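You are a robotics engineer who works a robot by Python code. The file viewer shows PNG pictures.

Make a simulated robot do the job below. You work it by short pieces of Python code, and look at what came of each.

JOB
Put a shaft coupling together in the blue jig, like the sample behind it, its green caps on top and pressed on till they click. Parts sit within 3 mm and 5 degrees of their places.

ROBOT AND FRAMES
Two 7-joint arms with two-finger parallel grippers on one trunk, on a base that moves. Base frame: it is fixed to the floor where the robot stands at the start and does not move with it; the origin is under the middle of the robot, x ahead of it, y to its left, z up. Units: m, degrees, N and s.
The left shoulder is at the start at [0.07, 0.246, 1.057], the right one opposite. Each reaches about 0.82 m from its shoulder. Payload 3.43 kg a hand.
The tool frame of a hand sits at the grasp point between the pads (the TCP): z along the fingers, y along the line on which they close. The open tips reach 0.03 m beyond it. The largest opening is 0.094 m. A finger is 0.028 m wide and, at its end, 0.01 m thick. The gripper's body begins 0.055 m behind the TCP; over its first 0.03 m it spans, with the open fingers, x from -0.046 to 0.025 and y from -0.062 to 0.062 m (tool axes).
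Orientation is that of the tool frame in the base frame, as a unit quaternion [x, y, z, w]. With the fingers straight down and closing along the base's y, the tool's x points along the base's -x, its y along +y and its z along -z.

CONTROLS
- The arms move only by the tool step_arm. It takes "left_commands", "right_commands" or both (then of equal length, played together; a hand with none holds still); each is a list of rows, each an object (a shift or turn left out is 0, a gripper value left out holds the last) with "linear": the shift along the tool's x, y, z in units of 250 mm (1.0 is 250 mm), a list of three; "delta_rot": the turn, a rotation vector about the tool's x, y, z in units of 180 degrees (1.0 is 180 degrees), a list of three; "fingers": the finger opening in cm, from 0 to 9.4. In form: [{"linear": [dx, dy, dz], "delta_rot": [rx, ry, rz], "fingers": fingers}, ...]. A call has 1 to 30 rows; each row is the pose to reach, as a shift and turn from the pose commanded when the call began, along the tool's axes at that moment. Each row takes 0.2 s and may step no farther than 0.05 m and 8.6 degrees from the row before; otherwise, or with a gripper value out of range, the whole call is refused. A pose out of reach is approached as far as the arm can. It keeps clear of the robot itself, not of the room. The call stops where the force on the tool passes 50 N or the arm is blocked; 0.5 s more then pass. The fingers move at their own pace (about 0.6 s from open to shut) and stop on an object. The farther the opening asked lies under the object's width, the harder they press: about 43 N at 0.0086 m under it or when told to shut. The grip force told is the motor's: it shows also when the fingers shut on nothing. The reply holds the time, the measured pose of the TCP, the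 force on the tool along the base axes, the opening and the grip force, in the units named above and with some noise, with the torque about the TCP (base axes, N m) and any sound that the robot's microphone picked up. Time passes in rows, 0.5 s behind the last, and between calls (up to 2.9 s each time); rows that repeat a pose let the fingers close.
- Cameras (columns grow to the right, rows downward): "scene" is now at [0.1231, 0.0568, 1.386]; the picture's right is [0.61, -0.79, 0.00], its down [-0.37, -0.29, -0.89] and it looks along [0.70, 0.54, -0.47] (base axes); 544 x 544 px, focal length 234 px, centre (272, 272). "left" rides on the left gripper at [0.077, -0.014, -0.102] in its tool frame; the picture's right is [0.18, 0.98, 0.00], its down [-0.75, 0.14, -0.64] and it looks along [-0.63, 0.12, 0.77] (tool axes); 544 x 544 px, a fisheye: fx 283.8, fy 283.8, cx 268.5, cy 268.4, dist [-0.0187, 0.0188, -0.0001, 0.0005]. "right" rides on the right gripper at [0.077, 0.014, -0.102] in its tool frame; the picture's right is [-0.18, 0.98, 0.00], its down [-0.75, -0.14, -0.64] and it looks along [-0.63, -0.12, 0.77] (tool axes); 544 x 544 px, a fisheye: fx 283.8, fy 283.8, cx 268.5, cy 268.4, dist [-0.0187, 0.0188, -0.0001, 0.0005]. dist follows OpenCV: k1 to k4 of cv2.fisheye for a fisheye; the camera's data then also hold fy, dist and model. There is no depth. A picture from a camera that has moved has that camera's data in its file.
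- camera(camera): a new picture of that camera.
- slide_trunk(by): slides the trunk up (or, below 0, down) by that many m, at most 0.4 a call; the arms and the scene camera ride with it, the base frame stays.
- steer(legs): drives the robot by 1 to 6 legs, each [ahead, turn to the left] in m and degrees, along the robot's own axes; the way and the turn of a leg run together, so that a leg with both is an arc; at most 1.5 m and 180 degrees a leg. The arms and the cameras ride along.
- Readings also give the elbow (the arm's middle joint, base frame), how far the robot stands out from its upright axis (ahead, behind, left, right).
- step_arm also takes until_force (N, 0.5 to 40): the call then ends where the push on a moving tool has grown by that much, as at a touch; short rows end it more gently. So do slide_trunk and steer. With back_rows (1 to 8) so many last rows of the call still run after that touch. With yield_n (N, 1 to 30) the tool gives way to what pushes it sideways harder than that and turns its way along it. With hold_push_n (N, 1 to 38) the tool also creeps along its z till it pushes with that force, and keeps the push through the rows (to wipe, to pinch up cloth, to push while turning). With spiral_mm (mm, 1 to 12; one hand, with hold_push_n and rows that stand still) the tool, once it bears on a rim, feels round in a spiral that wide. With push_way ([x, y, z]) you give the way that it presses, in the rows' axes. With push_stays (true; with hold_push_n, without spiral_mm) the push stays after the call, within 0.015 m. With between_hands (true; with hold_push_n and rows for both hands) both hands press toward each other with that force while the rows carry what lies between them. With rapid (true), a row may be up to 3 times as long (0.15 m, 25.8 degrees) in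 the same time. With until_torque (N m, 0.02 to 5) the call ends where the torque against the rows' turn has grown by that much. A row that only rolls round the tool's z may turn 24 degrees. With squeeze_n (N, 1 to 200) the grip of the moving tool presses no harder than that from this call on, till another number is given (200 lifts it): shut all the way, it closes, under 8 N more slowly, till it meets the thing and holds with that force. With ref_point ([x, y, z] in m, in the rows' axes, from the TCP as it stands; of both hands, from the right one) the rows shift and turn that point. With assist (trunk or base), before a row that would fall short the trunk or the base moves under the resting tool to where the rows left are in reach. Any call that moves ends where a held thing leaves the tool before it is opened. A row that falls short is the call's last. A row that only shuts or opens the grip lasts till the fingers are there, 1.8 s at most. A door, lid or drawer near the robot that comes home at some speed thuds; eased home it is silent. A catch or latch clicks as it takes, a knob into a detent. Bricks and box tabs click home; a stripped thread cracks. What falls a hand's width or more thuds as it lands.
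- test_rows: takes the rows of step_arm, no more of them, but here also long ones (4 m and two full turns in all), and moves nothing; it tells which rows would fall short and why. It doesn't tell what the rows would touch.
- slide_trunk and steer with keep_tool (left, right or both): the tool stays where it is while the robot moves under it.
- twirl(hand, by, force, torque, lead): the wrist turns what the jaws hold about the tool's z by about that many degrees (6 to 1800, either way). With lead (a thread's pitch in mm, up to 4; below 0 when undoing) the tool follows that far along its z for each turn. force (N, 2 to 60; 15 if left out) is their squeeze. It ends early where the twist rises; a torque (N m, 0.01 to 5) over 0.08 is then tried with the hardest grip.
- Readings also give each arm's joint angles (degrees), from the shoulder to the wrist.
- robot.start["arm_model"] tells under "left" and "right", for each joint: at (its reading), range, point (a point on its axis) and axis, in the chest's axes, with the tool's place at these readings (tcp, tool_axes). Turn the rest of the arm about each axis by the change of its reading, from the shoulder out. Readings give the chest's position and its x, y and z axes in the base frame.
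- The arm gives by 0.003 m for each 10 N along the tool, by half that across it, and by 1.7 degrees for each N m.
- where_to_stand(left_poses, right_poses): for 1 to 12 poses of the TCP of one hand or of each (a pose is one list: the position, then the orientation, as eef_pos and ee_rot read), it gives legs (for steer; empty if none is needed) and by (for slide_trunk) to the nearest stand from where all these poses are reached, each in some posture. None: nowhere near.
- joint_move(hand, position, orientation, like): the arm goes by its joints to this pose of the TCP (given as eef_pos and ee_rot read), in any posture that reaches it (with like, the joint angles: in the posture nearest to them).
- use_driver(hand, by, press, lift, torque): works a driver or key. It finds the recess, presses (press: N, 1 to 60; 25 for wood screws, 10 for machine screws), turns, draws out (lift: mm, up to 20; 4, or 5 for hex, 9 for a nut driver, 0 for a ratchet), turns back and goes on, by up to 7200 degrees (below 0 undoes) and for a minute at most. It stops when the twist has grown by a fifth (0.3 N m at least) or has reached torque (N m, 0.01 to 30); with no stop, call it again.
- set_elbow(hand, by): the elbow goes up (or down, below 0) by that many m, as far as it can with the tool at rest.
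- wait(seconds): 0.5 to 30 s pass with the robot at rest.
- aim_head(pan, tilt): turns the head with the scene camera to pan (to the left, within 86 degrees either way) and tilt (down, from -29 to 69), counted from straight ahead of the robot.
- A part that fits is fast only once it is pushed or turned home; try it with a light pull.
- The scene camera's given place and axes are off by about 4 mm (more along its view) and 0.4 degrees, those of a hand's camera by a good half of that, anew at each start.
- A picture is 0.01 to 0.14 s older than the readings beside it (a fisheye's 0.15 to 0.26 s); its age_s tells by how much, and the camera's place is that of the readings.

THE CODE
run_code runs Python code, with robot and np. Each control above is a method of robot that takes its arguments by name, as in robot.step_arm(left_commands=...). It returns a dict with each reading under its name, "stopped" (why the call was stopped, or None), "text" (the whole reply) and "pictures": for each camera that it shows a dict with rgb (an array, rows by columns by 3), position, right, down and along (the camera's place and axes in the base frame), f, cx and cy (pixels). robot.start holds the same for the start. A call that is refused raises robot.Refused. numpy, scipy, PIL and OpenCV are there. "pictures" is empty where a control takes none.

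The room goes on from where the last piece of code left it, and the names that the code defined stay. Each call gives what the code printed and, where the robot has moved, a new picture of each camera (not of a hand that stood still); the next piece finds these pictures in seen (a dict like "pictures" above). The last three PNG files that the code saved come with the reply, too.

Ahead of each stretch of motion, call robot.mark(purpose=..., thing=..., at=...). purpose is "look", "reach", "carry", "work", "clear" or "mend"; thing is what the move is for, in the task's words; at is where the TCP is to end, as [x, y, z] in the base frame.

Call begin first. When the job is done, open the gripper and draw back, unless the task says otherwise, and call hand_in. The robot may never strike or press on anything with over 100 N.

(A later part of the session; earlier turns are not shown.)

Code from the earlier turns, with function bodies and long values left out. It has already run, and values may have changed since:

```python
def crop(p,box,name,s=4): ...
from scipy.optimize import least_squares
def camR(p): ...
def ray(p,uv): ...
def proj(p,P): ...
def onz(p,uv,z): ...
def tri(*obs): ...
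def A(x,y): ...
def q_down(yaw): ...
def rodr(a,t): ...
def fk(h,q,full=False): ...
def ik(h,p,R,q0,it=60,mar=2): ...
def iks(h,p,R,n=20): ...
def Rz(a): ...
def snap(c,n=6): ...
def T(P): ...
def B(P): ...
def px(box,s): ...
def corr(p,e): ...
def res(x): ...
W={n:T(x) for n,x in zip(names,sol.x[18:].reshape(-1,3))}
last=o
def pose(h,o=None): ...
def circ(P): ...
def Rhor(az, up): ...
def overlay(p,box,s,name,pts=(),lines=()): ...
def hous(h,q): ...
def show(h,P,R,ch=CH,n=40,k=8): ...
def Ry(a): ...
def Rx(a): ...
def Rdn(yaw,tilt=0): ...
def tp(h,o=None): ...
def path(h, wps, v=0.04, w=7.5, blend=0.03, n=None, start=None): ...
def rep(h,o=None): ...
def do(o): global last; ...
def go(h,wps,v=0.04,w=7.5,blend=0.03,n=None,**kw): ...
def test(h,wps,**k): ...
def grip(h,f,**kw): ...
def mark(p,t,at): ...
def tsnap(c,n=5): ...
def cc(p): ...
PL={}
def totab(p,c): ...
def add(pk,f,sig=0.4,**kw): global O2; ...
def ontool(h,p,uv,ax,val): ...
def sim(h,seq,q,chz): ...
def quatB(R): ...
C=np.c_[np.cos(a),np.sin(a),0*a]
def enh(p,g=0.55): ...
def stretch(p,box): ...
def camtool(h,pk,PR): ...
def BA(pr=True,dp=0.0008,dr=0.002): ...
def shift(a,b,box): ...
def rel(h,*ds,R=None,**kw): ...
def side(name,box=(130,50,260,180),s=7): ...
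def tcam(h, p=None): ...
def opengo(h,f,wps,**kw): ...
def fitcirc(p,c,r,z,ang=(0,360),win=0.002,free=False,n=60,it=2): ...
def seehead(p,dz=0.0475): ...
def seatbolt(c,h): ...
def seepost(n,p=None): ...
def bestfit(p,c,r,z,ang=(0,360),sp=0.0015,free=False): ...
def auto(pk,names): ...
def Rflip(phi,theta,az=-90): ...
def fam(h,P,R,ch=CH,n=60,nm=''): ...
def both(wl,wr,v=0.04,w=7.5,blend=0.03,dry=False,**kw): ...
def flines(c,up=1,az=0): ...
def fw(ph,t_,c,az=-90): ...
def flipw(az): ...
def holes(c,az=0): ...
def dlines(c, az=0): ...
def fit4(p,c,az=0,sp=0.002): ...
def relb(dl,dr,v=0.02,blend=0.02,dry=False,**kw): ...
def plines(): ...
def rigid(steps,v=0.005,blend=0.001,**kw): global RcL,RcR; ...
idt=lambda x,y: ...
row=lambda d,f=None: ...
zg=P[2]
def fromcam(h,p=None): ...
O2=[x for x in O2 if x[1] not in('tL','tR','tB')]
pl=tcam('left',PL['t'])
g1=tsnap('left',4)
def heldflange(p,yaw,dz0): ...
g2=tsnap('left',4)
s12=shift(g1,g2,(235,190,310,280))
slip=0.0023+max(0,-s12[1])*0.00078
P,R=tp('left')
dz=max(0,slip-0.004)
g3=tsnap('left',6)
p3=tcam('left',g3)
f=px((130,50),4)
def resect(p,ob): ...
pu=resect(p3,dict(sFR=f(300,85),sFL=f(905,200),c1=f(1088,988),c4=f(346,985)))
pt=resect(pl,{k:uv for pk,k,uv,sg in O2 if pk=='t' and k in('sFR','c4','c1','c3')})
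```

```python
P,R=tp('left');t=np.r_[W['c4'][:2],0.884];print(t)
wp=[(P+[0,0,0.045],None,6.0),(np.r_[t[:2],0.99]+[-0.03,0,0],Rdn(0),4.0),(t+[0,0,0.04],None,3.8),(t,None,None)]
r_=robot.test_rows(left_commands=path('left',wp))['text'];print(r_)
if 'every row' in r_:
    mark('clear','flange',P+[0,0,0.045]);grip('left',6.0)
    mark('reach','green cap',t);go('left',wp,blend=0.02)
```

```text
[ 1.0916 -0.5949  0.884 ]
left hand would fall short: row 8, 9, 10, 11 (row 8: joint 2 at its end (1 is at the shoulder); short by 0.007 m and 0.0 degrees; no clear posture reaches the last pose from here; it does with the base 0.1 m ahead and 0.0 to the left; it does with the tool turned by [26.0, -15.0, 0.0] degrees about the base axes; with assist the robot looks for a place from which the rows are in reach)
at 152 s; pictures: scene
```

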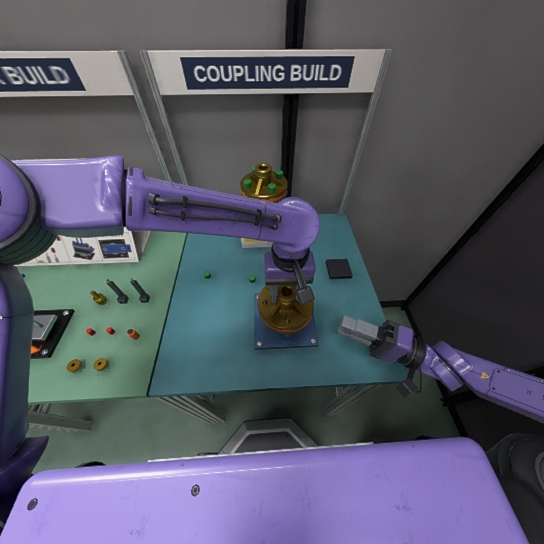

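```python
t=np.r_[W['c3'][:2],0.884];print(t)
wp=[(P+[0,0,0.045],None,6.0),(np.r_[t[:2],1.02],Rdn(0),4.0),(t+[0,0,0.04],None,3.8),(t,None,None)]
r_=robot.test_rows(left_commands=path('left',wp))['text'];print(r_)
if 'every row' in r_:
    mark('clear','flange',P+[0,0,0.045]);grip('left',6.0)
    mark('reach','green cap',t);go('left',wp,blend=0.025,v=0.035)
    p_=tcam('left');b=(200,150,340,290);overlay(enh(p_,0.7),b,6,'a.png',lines=[W['c3']+C*0.0105,np.r_[W['c3'][:2],0.849]+C*0.0105]);side('c.png',(110,40,380,260),4)
```

```text
[ 1.0107 -0.5958  0.884 ]
every row is in reach
left p [ 0.8936 -0.5593  0.9924] z [-0.007 -0.    -1.   ] y [ 0.007  1.    -0.   ] F [ 0.1 -0.8 -0.7] M [ 0.   -0.02  0.02] w 0.0596 0.0 q [127.0, 3.1, 61.7, 95.7, -29.5, -77.9, 95.7] chz 1.1376 None ["left joints allow a turn about the tool's z of: [320.0, -100.0]", 'stops so far: 1, the hardest at 70 N']
left p [ 1.0118 -0.5956  0.8826] z [-0.003 -0.001 -1.   ] y [-0.007  1.    -0.001] F [-0.7  0.5 -0.6] M [-0.02 -0.01 -0.01] w 0.0396 0.1 q [103.3, -13.2, 54.0, 55.8, -32.1, -79.8, 80.1] chz 1.1378 None ["left joints allow a turn about the tool's z of: [270.0, -100.0]", 'stops so far: 1, the hardest at 70 N']
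at 157 s; pictures: scene, left, a.png, c.png
```

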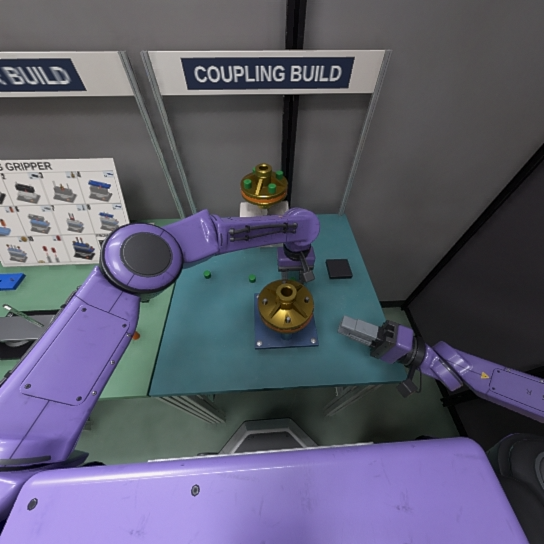

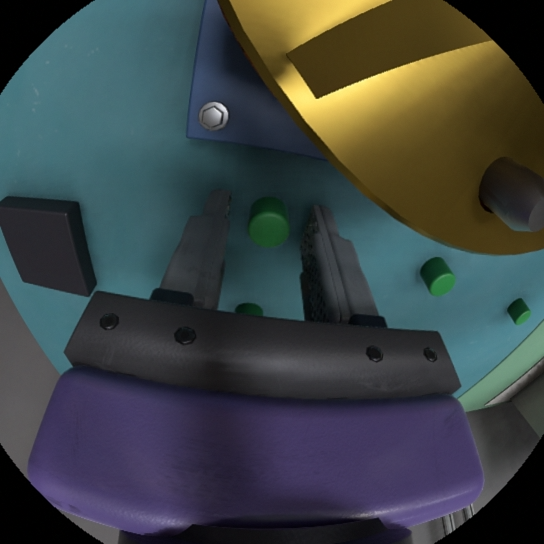

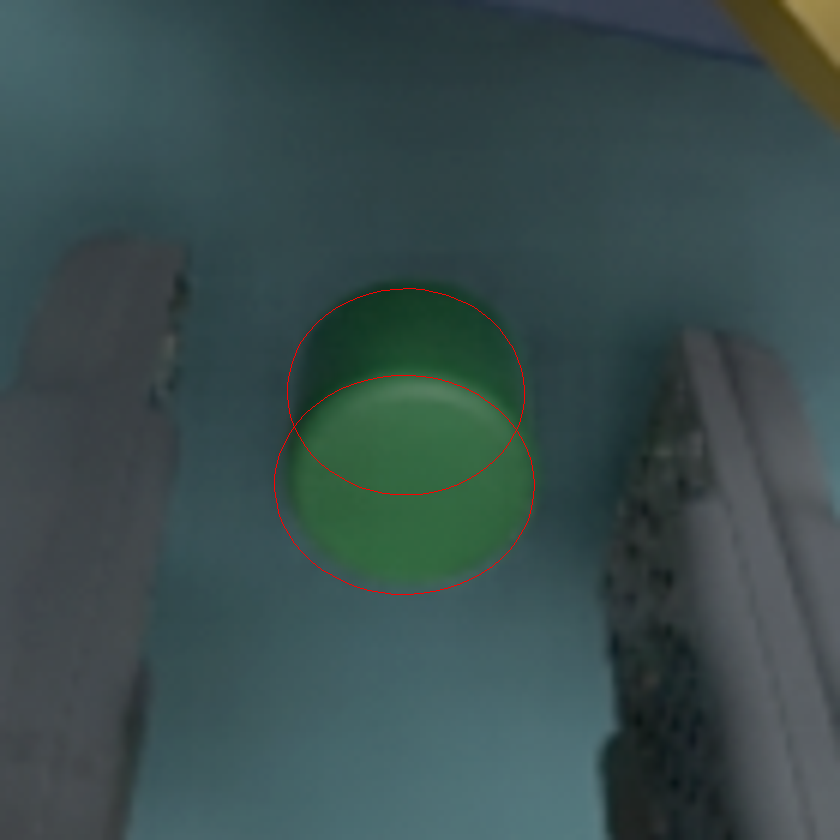

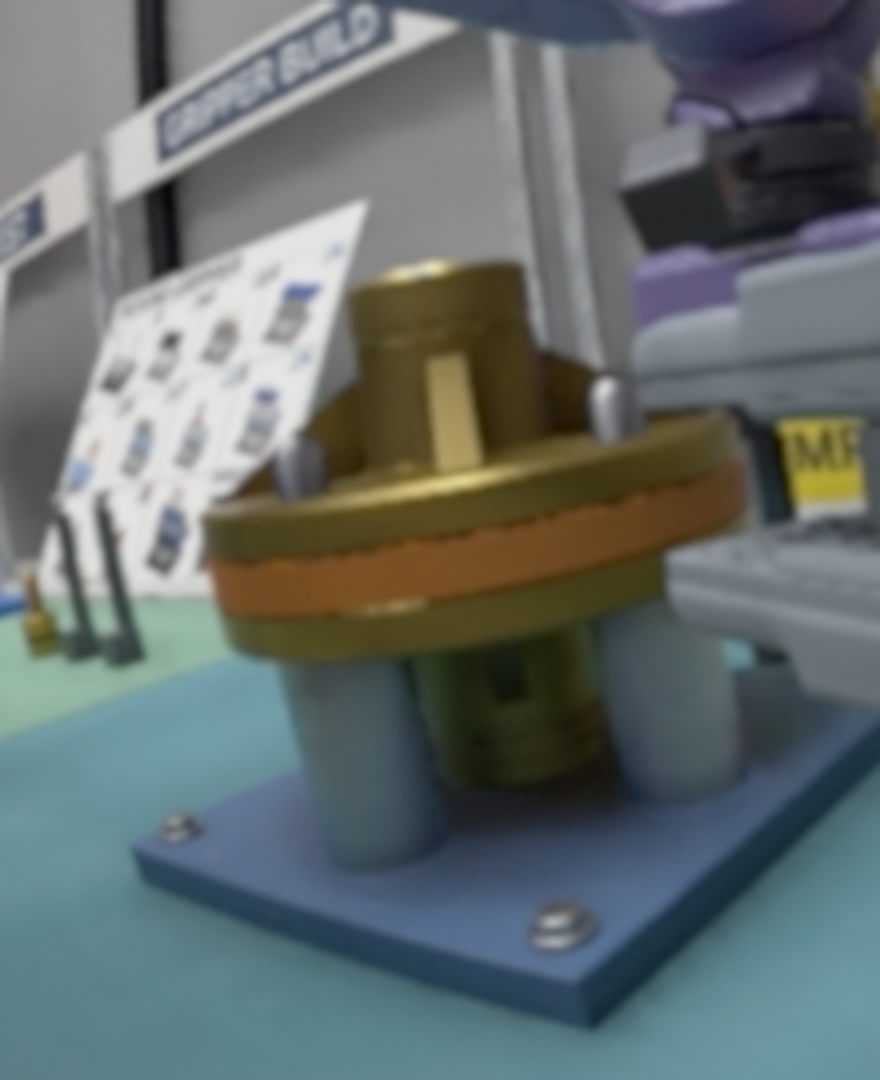

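```python
BT=dict(F=np.array([0.8421,-0.5601,0.954]),B=np.array([0.9423,-0.5607,0.954]),R=np.array([0.892,-0.6106,0.954]),L=np.array([0.8925,-0.5104,0.954]))
def capcarry(h,k,Rp,via=()):
    global zg
    grip(h,0,squeeze_n=200);assert 0.017<last[h+'_gripper_width']<0.023
    P,R=tp(h);zg=P[2]-0.849;t=BT[k]+[0,0,zg+0.026];mark('carry','green cap',t-[0,0,0.039])
    go(h,[(np.r_[P[:2],t[2]+0.003],None,None)]+list(via)+[(t+[0,0,0.003],Rp,None),(t,None,None)],v=0.035,blend=0.025)
def seecap(h,k,yaw):
    p=tcam(h,tsnap(h,8));P,R=tp(h);b=(220,140,320,270)
    cb=fitcirc(p,P+R[:,2]*zg,0.0102,P[2]-zg,(yaw+130,yaw+230));print('cap',cb,cb[0]-P)
    overlay(stretch(enh(p,0.7),b),b,8,'a.png',lines=[cb[0]+C*0.0102],pts=[BT[k]]);return p,cb[0]
capcarry('left','B',Rdn(0));p_,cb=seecap('left','B',0)
```

```text
left p [ 1.0125 -0.5949  0.8829] z [-0.003 -0.001 -1.   ] y [-0.007  1.    -0.001] F [1.5 0.6 0.7] M [-0.04  0.03  0.03] w 0.0195 43.1 q [103.3, -13.2, 54.0, 55.7, -32.1, -79.9, 80.1] chz 1.1378 None ["left joints allow a turn about the tool's z of: [270.0, -100.0]", 'stops so far: 1, the hardest at 70 N']
left p [ 0.9413 -0.5614  1.0143] z [ 0.001 -0.003 -1.   ] y [ 0.004  1.    -0.003] F [-0.3  0.7  0.2] M [0.03 0.05 0.01] w 0.0195 43.3 q [125.0, 1.4, 61.7, 84.5, -25.7, -84.6, 91.1] chz 1.1373 None ["left joints allow a turn about the tool's z of: [310.0, -100.0]", 'stops so far: 1, the hardest at 70 N']
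cap (array([ 0.9407, -0.5615,  0.9804]), 0.0102, 0.055698436547728686) [-0.0007 -0.0001 -0.0339]
at 160 s; pictures: scene, left, a.png
```

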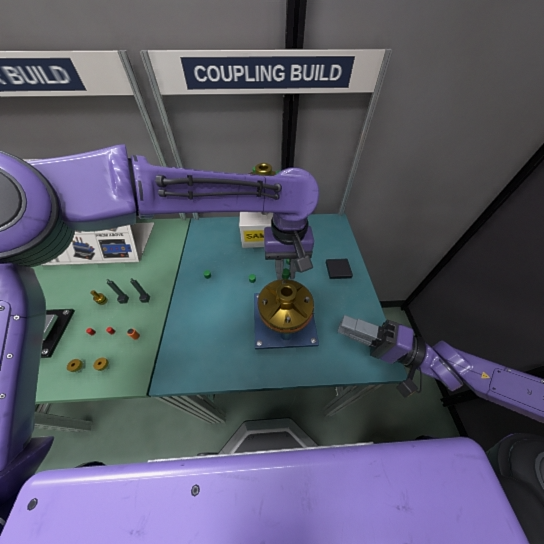

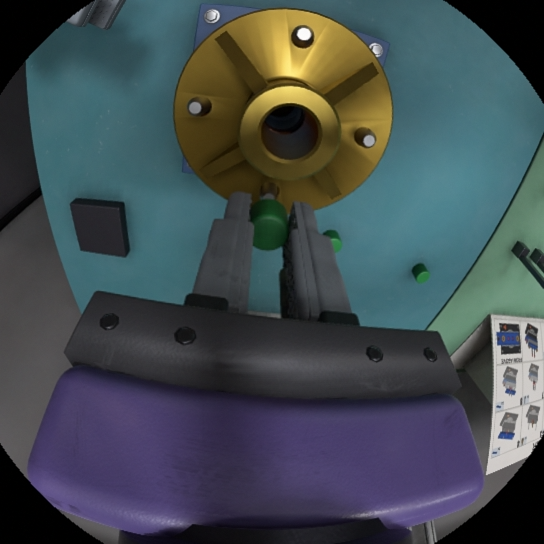

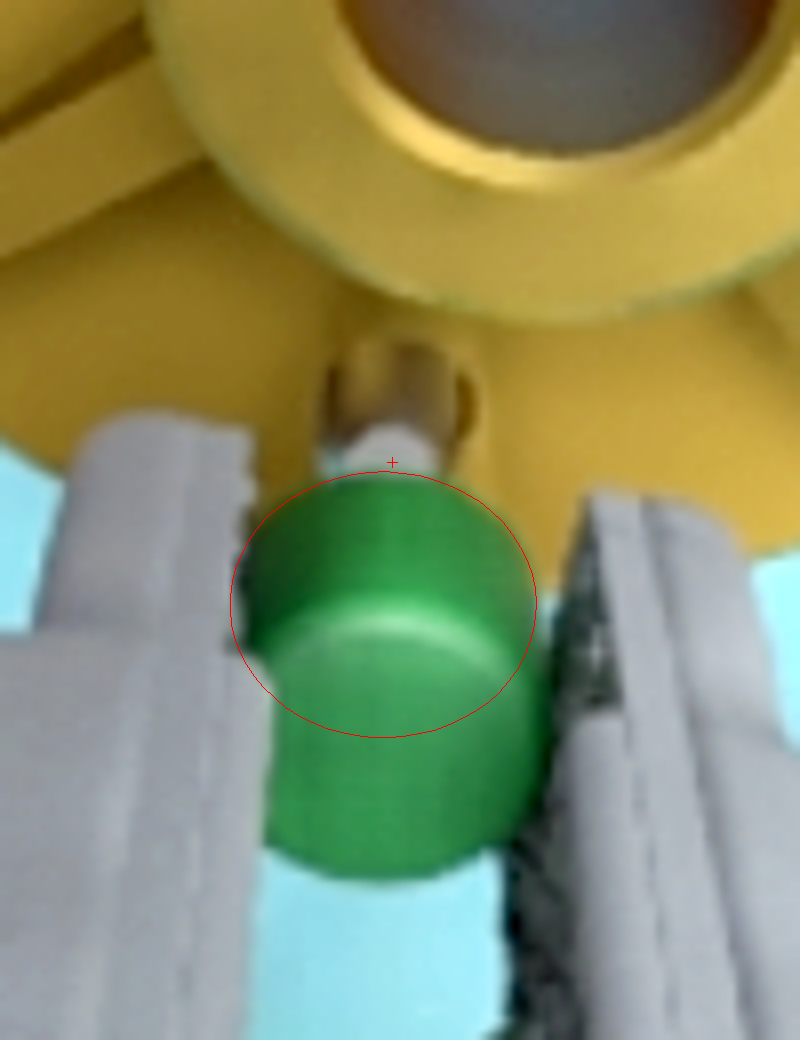

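```python
def capset(h,d,f=6):
    P,_=tp(h);assert np.hypot(d[0],d[1])<0.005
    return go(h,[(P+[d[0],d[1],-0.012],None,None),(np.r_[P[:2]+d[:2],0.941+zg-0.012],None,None)],v=0.005,blend=0.002,until_force=f,yield_n=1.5)
tip=onz(p_,px((220,140),8)(390,467),0.954);print(tip-cb)
o=capset('left',tip-cb);print('cap bottom',tp('left')[0][2]-zg)
b=(220,140,320,270);crop(enh(tsnap('left'),0.7),b,'a.png',6);side('c.png',(200,110,330,240),7)
```

```text
[ 0.0021  0.0007 -0.0264]
left p [ 0.9431 -0.5599  0.9754] z [-0.001 -0.002 -1.   ] y [ 0.004  1.    -0.002] F [0.  0.  0.4] M [0. 0. 0.] w 0.0195 42.6 q [122.4, 0.1, 58.7, 85.2, -29.3, -79.0, 89.4] chz 1.1372 stopped in row 12 (left hand): the force on the tool changed by as much as was asked; the commanded pose now lies on the row's line, as far along as the tool got ["left joints allow a turn about the tool's z of: [310.0, -100.0]", 'heard: snap', 'stops so far: 1, the hardest at 70 N', "stopped in row 12 (left hand): the force on the tool changed by as much as was asked; the commanded pose now lies on the row's line, as far along as the tool got"]
cap bottom 0.9415
at 163 s; pictures: scene, left, a.png, c.png
```

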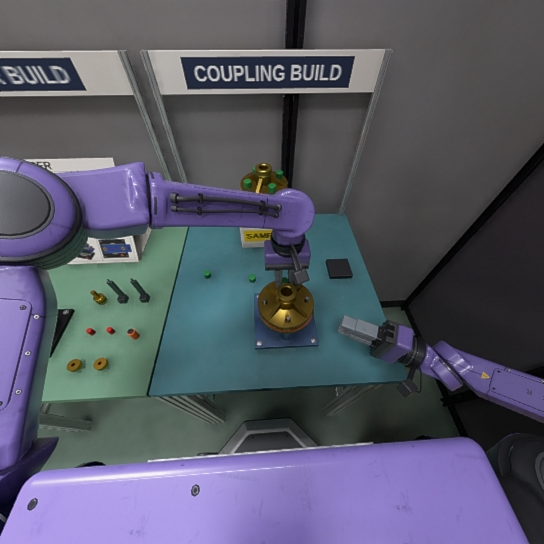

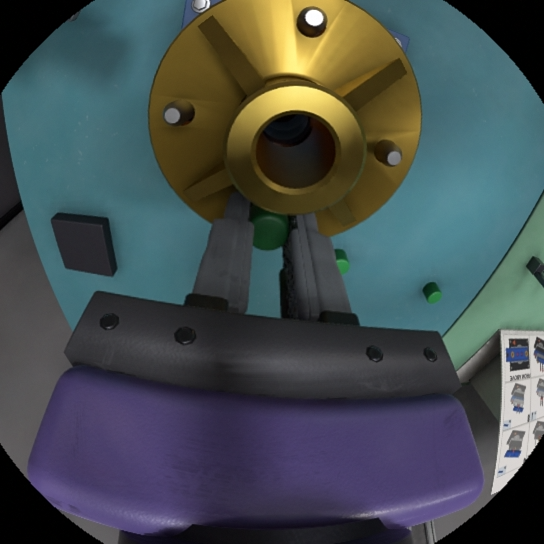

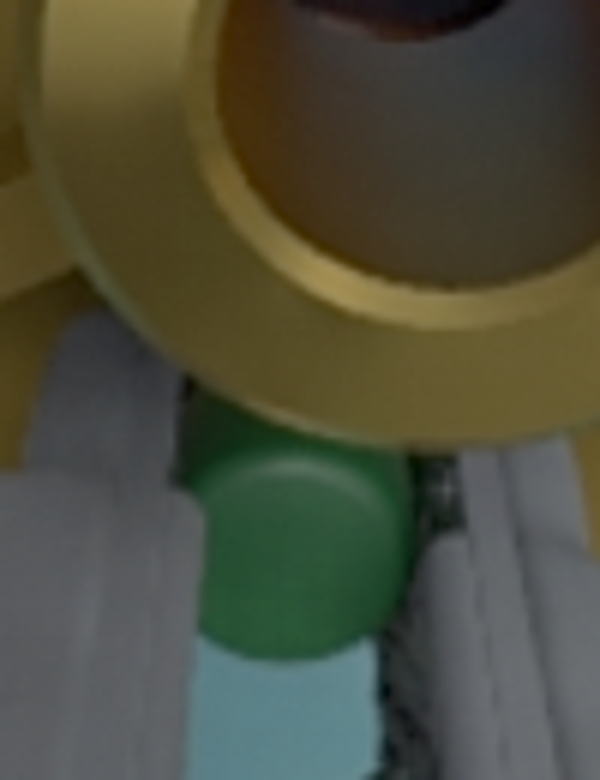

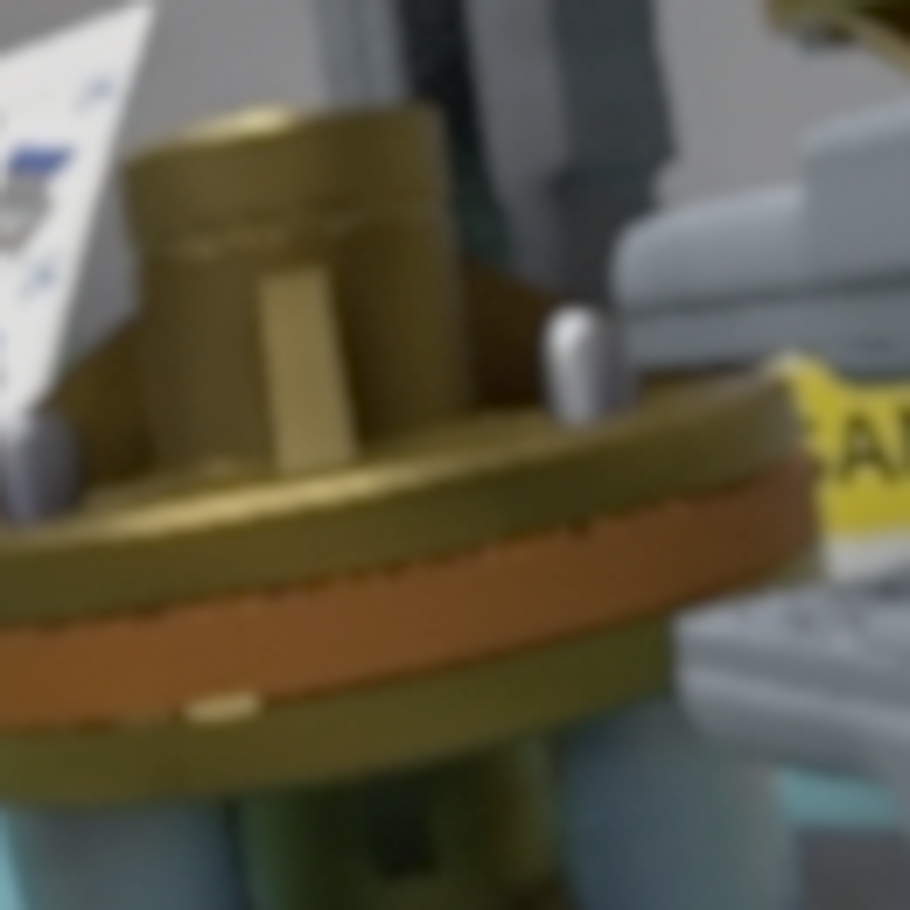

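```python
def pull(h):
    P,_=tp(h);mark('work','green cap',P)
    o=rel(h,(0,0,0.005),v=0.0015,until_force=5);print('rose',tp(h)[0][2]-P[2]);return bool(o['stopped'])
print(pull('left'))
```

```text
left p [ 0.9431 -0.5599  0.9754] z [-0.001 -0.002 -1.   ] y [ 0.004  1.    -0.002] F [-0.8  0.2 -0.4] M [ 0.03  0.09 -0.01] w 0.0195 42.9 q [122.5, 0.0, 58.5, 85.1, -29.1, -78.9, 89.3] chz 1.1374 stopped in row 5 (left hand): the force on the tool changed by as much as was asked; the commanded pose now lies on the row's line, as far along as the tool got ["left joints allow a turn about the tool's z of: [310.0, -100.0]", 'stops so far: 1, the hardest at 70 N', "stopped in row 5 (left hand): the force on the tool changed by as much as was asked; the commanded pose now lies on the row's line, as far along as the tool got"]
rose 0.0
True
at 164 s; pictures: scene
```

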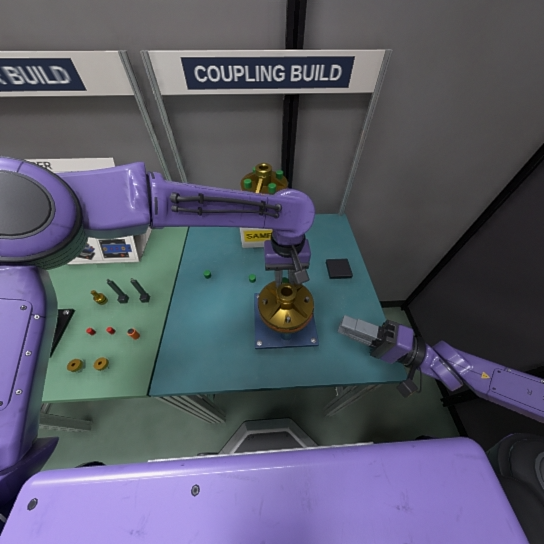

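```python
def capreach(h,c,Rg,via=(),lift=0.035):
    P,R=tp(h);t=np.r_[W[c][:2],0.8835]
    wp=[(P+[0,0,lift],None,2.7)]+list(via)+[(np.r_[t[:2],0.99],Rg,3.8),(t,None,None)]
    r_=robot.test_rows(**{h+'_commands':path(h,wp)})['text'];assert 'every row' in r_,r_
    mark('clear','green cap',P+[0,0,lift]);grip(h,2.7)
    mark('reach','green cap',t);go(h,wp,blend=0.02,v=0.035)
    return capcheck(h)
def capcheck(h):
    p=tcam(h,tsnap(h,2));im=p['rgb'][185:265,232:305].astype(int);m=(im[...,1]>im[...,2]*1.25+3)&(im[...,1]>im[...,0]*1.5)
    yy,xx=np.nonzero(m);X=onz(p,(232+xx.mean(),185+yy.mean()),0.8565)-tp(h)[0];print('cap offset',X,m.sum());return m.sum()>600 and np.hypot(*X[:2])<0.004
if capreach('left','c2',Rdn(0)):
    capcarry('left','F',Rdn(0),via=[((0.86,-0.495,1.028),None,None)]);p_,cb=seecap('left','F',0)
```

```text
left p [ 0.9432 -0.5601  0.9753] z [ 0.001 -0.003 -1.   ] y [ 0.003  1.    -0.003] F [ 0.4 -0.   0.6] M [ 0.01  0.01 -0.02] w 0.0267 0.0 q [122.5, 0.0, 58.5, 85.0, -29.1, -78.9, 89.3] chz 1.1374 None ["left joints allow a turn about the tool's z of: [310.0, -100.0]", 'stops so far: 1, the hardest at 70 N']
left p [ 1.0278 -0.4764  0.8851] z [ 0.003 -0.002 -1.   ] y [ 0.004  1.    -0.002] F [-0.5 -0.1 -0.6] M [ 0.01 -0.   -0.01] w 0.0364 0.0 q [108.7, 6.5, 52.0, 74.9, -38.9, -74.1, 74.6] chz 1.137 None ["left joints allow a turn about the tool's z of: [270.0, -130.0]", 'stops so far: 1, the hardest at 70 N']
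cap offset [-0.0021  0.001  -0.0286] 1528
left p [ 1.0279 -0.4765  0.8849] z [ 0.003 -0.002 -1.   ] y [ 0.004  1.    -0.002] F [0.2 0.2 0.6] M [0.03 0.01 0.02] w 0.0201 42.9 q [108.7, 6.5, 52.0, 74.9, -39.0, -74.1, 74.6] chz 1.137 None ["left joints allow a turn about the tool's z of: [270.0, -130.0]", 'stops so far: 1, the hardest at 70 N']
left p [ 0.8421 -0.5589  1.0153] z [-0.001  0.003 -1.   ] y [-0.004  1.     0.003] F [ 0.4  0.3 -0.1] M [-0.   -0.01 -0.01] w 0.0201 42.7 q [135.0, 3.9, 63.7, 104.6, -25.5, -75.5, 100.2] chz 1.1375 None ["left joints allow a turn about the tool's z of: [330.0, -110.0]", 'stops so far: 1, the hardest at 70 N']
cap (array([ 0.8418, -0.559 ,  0.9794]), 0.0102, 0.06305160293332392) [-0.0003 -0.     -0.0359]
at 171 s; pictures: scene, left, a.png
```

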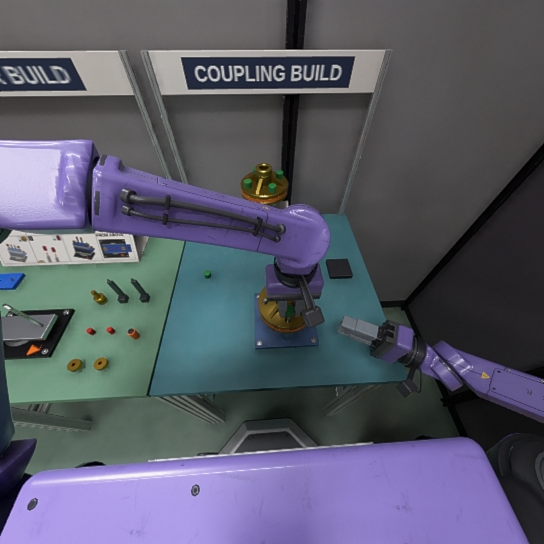

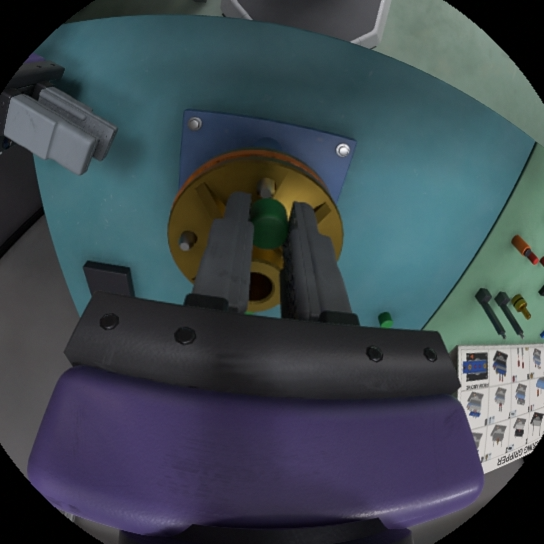

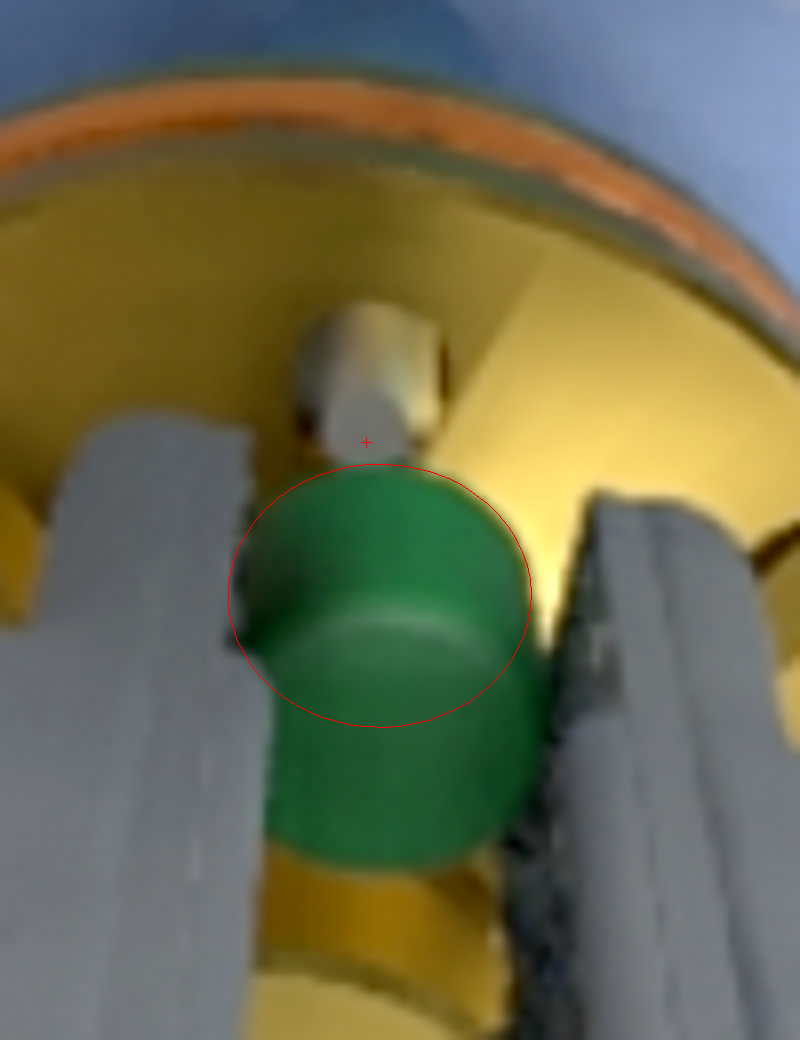

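```python
def press(h,xy):
    tip=onz(p_,px((220,140),8)(*xy),0.954);print(tip-cb);mark('work','green cap',np.r_[tip[:2],0.941+zg])
    o=capset(h,tip-cb,10);print('cap bottom',tp(h)[0][2]-zg)
    if 'snap' in o['text'] or 'click' in o['text']: print('holds',pull(h))
press('left',(365,428));side('c.png',(200,80,330,210),7)
```

```text
[-0.0009 -0.0014 -0.0254]
left p [ 0.8433 -0.5602  0.977 ] z [ 0.005  0.004 -1.   ] y [-0.004  1.     0.004] F [1.1 0.7 1.7] M [ 0.04  0.01 -0.01] w 0.0201 43.0 q [133.1, 1.2, 60.3, 105.7, -30.1, -69.1, 99.5] chz 1.1372 stopped in row 11 (left hand): the force on the tool changed by as much as was asked; the commanded pose now lies on the row's line, as far along as the tool got ["left joints allow a turn about the tool's z of: [330.0, -100.0]", 'heard: snap', 'stops so far: 1, the hardest at 70 N', "stopped in row 11 (left hand): the force on the tool changed by as much as was asked; the commanded pose now lies on the row's line, as far along as the tool got"]
cap bottom 0.9410999999999999
left p [ 0.8433 -0.5601  0.977 ] z [ 0.006  0.003 -1.   ] y [-0.004  1.     0.003] F [-0.8  0.9 -0.1] M [ 0.03  0.07 -0.04] w 0.0201 43.2 q [133.1, 1.1, 60.2, 105.6, -30.0, -68.9, 99.3] chz 1.1376 stopped in row 5 (left hand): the force on the tool changed by as much as was asked; the commanded pose now lies on the row's line, as far along as the tool got ["left joints allow a turn about the tool's z of: [330.0, -100.0]", 'stops so far: 1, the hardest at 70 N', "stopped in row 5 (left hand): the force on the tool changed by as much as was asked; the commanded pose now lies on the row's line, as far along as the tool got"]
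rose 0.0
holds True
at 175 s; pictures: scene, left, c.png
```

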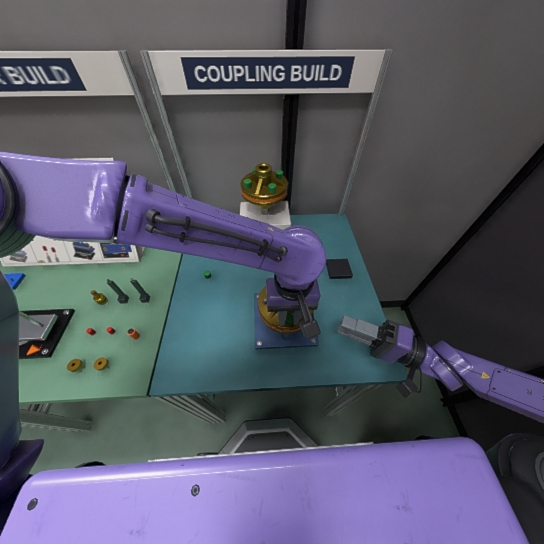

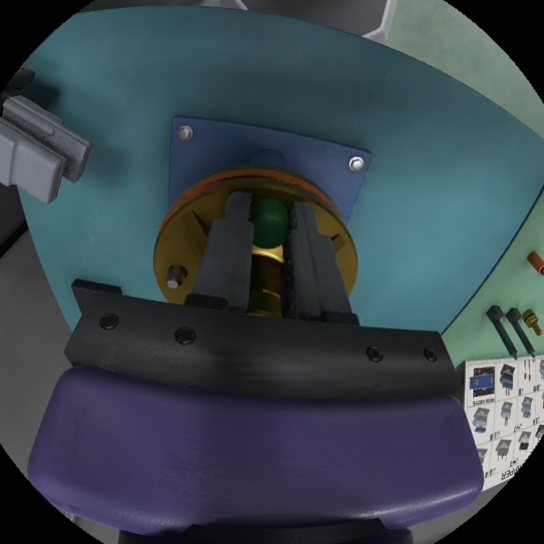

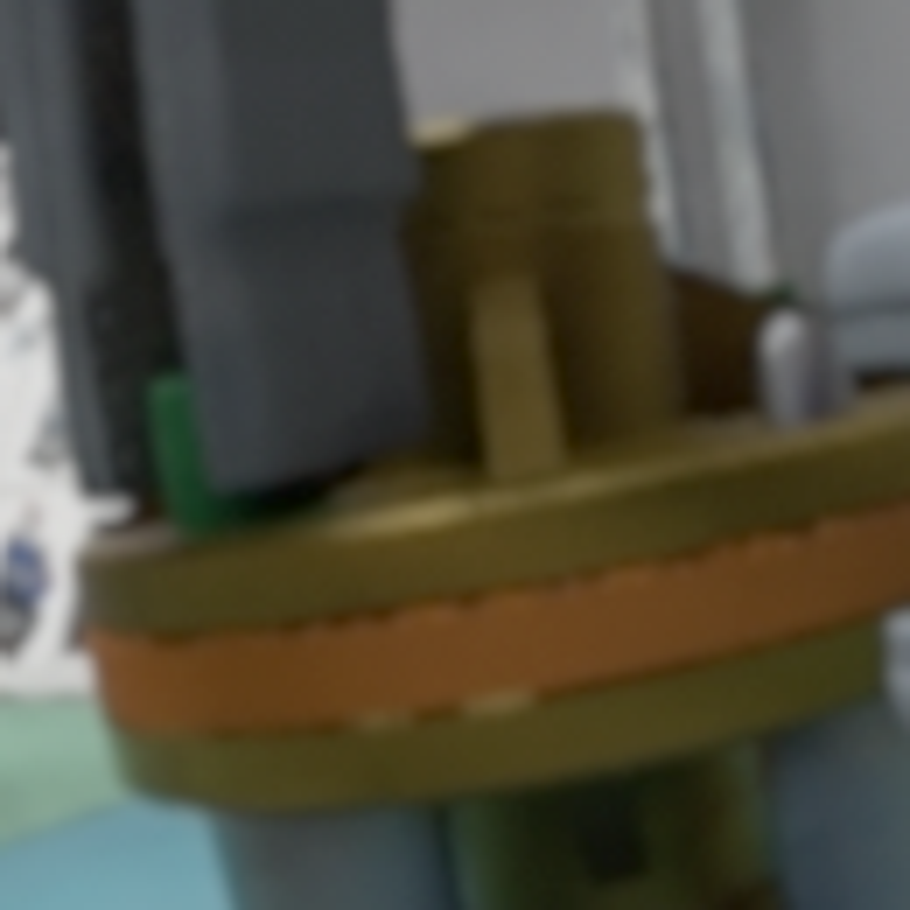

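```python
if capreach('left','c1',Rdn(-50),via=[((0.86,-0.49,1.03),Rdn(-12),None)],lift=0.05):
    capcarry('left','L',Rdn(-88));p_,cb=seecap('left','L',-88)
```

```text
left p [ 0.8435 -0.5604  0.9769] z [ 0.006  0.003 -1.   ] y [-0.004  1.     0.003] F [0.3 0.6 0.1] M [-0.01  0.01 -0.01] w 0.0267 0.0 q [133.1, 1.1, 60.2, 105.6, -30.0, -68.9, 99.3] chz 1.1375 None ["left joints allow a turn about the tool's z of: [330.0, -100.0]", 'stops so far: 1, the hardest at 70 N']
left p [ 1.0478 -0.3389  0.8839] z [-0.002 -0.001 -1.   ] y [ 0.764  0.646 -0.002] F [ 0.3 -0.2 -0.6] M [-0.02  0.01 -0.01] w 0.0379 0.1 q [103.4, 29.6, 59.9, 81.5, -50.4, -82.0, 19.0] chz 1.1373 None ["left joints allow a turn about the tool's z of: [200.0, -210.0]", 'stops so far: 1, the hardest at 70 N']
cap offset [ 0.0019  0.0011 -0.0274] 1642
left p [ 1.0478 -0.3388  0.8837] z [-0.002 -0.001 -1.   ] y [ 0.764  0.646 -0.002] F [-0.1  0.4 -0.4] M [-0.01  0.    0.01] w 0.0198 42.7 q [103.3, 29.6, 59.9, 81.5, -50.4, -82.0, 19.0] chz 1.1373 None ["left joints allow a turn about the tool's z of: [200.0, -210.0]", 'stops so far: 1, the hardest at 70 N']
left p [ 0.892  -0.5099  1.0137] z [ 0.003  0.003 -1.   ] y [0.999 0.033 0.003] F [ 0.3 -0.3  0.9] M [ 0.   -0.02  0.01] w 0.0198 43.3 q [117.6, 17.9, 73.9, 103.5, -37.8, -93.3, 18.7] chz 1.1375 None ["left joints allow a turn about the tool's z of: [240.0, -210.0]", 'stops so far: 1, the hardest at 70 N']
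cap (array([ 0.8923, -0.5109,  0.979 ]), 0.0102, 0.06216585477974218) [ 0.0003 -0.0009 -0.0347]
at 183 s; pictures: scene, left, a.png
```

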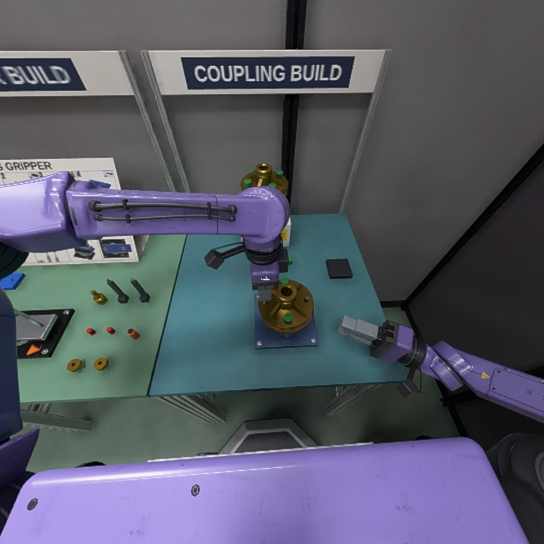

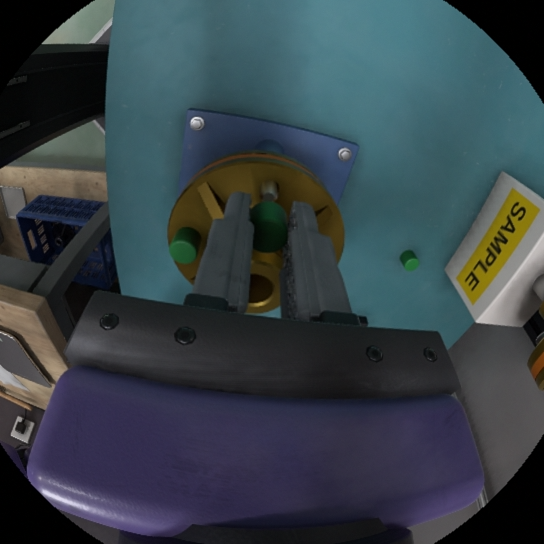

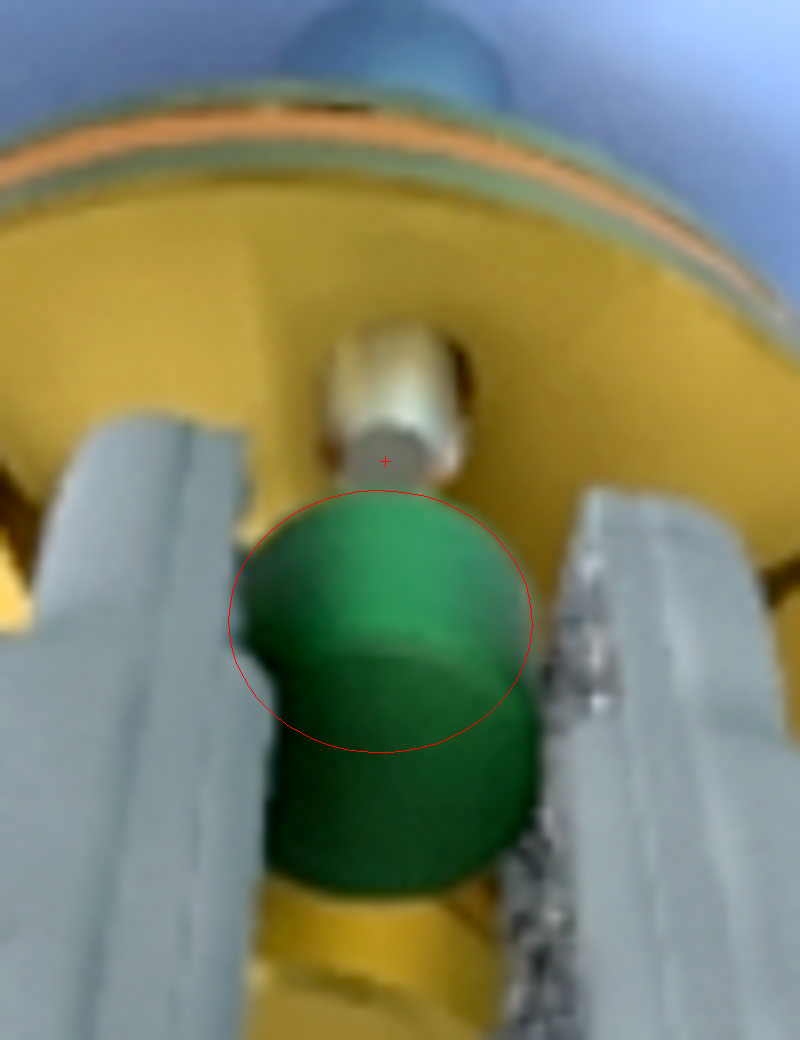

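```python
press('left',(387,463))
Pr,Rr=tp('right');t=np.r_[W['c4'][:2],0.8835]
wr=[(Pr+[0.05,-0.03,0.04],Rflip(-10,20,-110),None),((1.03,-0.66,0.99),Rdn(45,15),3.8),(np.r_[t[:2],0.96],Rdn(50),None),(t,None,None)]
sim('right',[('now',Pr,Rr)]+[(str(i),x[0],x[1] if x[1] is not None else Rdn(50)) for i,x in enumerate(wr)]+[('R',(0.892,-0.611,1.015),Rdn(88)),('R',(0.892,-0.611,0.975),Rdn(88))],last['right_joint angles'],1.137)
```

```text
[ 0.0003  0.0004 -0.025 ]
left p [ 0.8921 -0.5089  0.9751] z [ 0.003  0.003 -1.   ] y [0.999 0.033 0.003] F [0.8 0.8 0.3] M [-0.01 -0.02  0.02] w 0.0198 43.0 q [114.8, 17.1, 70.8, 104.6, -43.5, -88.0, 17.7] chz 1.1373 stopped in row 12 (left hand): the force on the tool changed by as much as was asked; the commanded pose now lies on the row's line, as far along as the tool got ["left joints allow a turn about the tool's z of: [230.0, -200.0]", 'heard: snap', 'stops so far: 1, the hardest at 70 N', "stopped in row 12 (left hand): the force on the tool changed by as much as was asked; the commanded pose now lies on the row's line, as far along as the tool got"]
cap bottom 0.9403999999999999
left p [ 0.8921 -0.5089  0.9751] z [ 0.003  0.003 -1.   ] y [0.999 0.033 0.003] F [-0.5  0.4 -1. ] M [-0.01  0.    0.04] w 0.0198 43.0 q [114.9, 17.1, 70.6, 104.5, -43.4, -87.9, 17.6] chz 1.1375 stopped in row 5 (left hand): the force on the tool changed by as much as was asked; the commanded pose now lies on the row's line, as far along as the tool got ["left joints allow a turn about the tool's z of: [230.0, -200.0]", 'stops so far: 1, the hardest at 70 N', "stopped in row 5 (left hand): the force on the tool changed by as much as was asked; the commanded pose now lies on the row's line, as far along as the tool got"]
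rose 0.0
holds True
   now True [ 72. 103.  62. 135.  34. -46. -50.] [ 0.51 -1.03  1.14] [ 0.35 -0.75  0.56]
   0 True [ 65. 103.  95. 131.  -7. -44.  -3.] [ 0.52 -1.04  1.15] [-0.16 -0.13  0.98]
   1 True [  84.   47.  103.   99.  -63. -101.   38.] [ 0.77 -0.94  1.12] [-0.94  0.02  0.34]
   2 True [  88.   18.   96.   63.  -56. -115.   33.] [ 0.83 -0.81  1.13] [-0.86  0.11  0.5 ]
   3 True [  80.   17.   95.   61.  -65. -106.   27.] [ 0.83 -0.8   1.09] [-0.85  0.19  0.5 ]
   R True [  93.   43.   98.  118.  -41. -122.   29.] [ 0.78 -0.92  1.15] [-0.77 -0.39  0.5 ]
   R True [  87.   44.   98.  119.  -49. -118.   27.] [ 0.78 -0.93  1.13] [-0.78 -0.37  0.5 ]
at 187 s; pictures: scene, left
```

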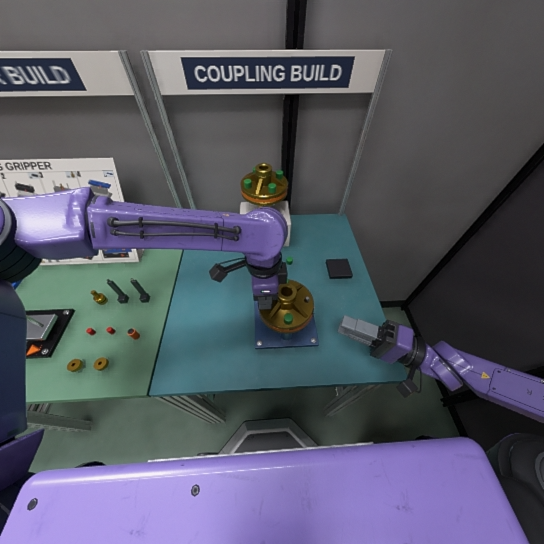

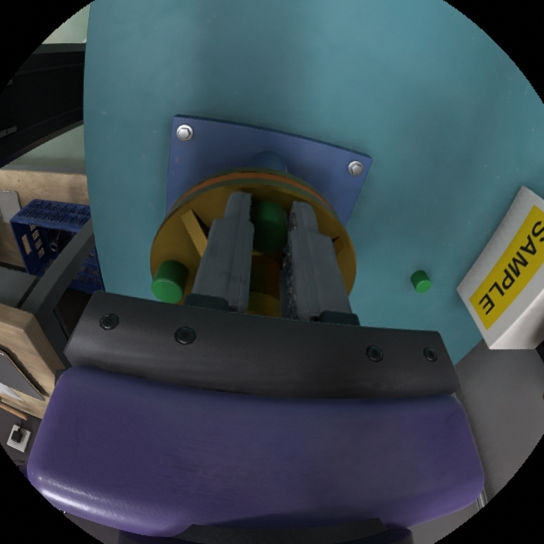

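```python
import inspect
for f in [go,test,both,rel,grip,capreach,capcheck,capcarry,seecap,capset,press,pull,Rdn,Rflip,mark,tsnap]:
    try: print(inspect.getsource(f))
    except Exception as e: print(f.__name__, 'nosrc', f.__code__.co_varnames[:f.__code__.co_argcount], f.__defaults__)
print(tp('left'),tp('right'))
print(wr)
print(BT,c4,zg)
```

```text
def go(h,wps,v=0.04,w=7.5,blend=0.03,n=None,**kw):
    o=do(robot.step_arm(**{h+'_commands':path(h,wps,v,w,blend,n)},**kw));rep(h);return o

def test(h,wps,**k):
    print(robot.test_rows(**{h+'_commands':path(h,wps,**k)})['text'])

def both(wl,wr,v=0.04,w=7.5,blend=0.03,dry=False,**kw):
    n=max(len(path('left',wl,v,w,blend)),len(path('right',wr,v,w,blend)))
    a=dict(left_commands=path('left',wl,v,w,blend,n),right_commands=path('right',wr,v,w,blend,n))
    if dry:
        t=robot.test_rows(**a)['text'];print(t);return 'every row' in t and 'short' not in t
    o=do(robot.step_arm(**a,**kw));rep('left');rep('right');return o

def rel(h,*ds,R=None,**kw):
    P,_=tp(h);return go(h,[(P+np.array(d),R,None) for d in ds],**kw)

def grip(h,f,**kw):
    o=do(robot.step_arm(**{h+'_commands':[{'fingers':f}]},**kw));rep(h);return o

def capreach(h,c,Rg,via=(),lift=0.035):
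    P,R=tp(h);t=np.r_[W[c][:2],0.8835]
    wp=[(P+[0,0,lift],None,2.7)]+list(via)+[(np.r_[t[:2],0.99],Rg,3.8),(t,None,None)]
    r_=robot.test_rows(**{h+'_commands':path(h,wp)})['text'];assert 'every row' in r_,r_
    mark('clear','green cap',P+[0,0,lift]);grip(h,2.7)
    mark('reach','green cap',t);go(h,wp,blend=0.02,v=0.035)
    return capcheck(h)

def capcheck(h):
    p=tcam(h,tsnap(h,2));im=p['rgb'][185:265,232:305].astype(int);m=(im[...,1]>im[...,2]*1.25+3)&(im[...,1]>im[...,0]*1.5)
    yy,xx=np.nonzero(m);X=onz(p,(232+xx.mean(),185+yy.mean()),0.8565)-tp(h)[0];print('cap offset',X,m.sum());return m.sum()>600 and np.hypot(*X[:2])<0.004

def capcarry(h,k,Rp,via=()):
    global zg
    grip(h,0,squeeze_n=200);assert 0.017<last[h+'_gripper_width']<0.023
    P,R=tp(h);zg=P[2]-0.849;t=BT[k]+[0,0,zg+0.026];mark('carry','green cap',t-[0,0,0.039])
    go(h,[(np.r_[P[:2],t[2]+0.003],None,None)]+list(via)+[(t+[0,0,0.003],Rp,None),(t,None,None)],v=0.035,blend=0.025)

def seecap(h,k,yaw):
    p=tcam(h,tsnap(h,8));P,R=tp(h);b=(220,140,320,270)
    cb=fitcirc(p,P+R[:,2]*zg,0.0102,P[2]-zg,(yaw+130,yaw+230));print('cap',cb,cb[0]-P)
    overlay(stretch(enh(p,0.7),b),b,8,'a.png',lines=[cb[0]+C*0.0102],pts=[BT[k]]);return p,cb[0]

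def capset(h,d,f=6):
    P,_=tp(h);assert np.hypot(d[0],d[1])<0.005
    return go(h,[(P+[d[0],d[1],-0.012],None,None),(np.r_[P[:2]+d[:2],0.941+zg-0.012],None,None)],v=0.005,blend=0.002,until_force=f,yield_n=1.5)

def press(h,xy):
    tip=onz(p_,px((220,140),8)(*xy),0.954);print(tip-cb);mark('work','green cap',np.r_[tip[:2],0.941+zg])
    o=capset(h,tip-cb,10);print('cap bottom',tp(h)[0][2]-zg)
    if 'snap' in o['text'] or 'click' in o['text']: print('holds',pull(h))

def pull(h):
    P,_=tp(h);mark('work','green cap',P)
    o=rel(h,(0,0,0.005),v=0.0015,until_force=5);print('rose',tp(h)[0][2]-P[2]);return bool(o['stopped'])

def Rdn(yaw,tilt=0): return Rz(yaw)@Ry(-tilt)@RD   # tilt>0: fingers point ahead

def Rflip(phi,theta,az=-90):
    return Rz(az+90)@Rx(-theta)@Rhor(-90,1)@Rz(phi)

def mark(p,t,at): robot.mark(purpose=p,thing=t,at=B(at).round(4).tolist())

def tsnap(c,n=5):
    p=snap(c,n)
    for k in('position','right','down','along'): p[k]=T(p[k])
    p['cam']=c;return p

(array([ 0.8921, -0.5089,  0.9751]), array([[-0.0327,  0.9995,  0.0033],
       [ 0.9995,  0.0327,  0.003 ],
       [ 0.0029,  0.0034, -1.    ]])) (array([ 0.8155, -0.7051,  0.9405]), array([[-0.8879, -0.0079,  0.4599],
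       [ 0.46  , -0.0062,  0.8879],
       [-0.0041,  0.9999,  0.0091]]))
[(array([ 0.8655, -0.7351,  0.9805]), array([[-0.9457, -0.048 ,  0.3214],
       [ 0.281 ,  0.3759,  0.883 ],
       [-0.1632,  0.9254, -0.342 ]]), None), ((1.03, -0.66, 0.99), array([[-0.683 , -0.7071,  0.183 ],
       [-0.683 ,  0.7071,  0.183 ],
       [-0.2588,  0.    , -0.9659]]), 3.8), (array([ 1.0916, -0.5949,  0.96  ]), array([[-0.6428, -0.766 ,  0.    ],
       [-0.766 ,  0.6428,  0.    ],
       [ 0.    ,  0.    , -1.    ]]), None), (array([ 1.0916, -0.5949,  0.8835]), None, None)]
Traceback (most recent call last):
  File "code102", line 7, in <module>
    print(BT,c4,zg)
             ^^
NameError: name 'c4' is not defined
at 187 s; pictures: none, as the robot has not moved
```

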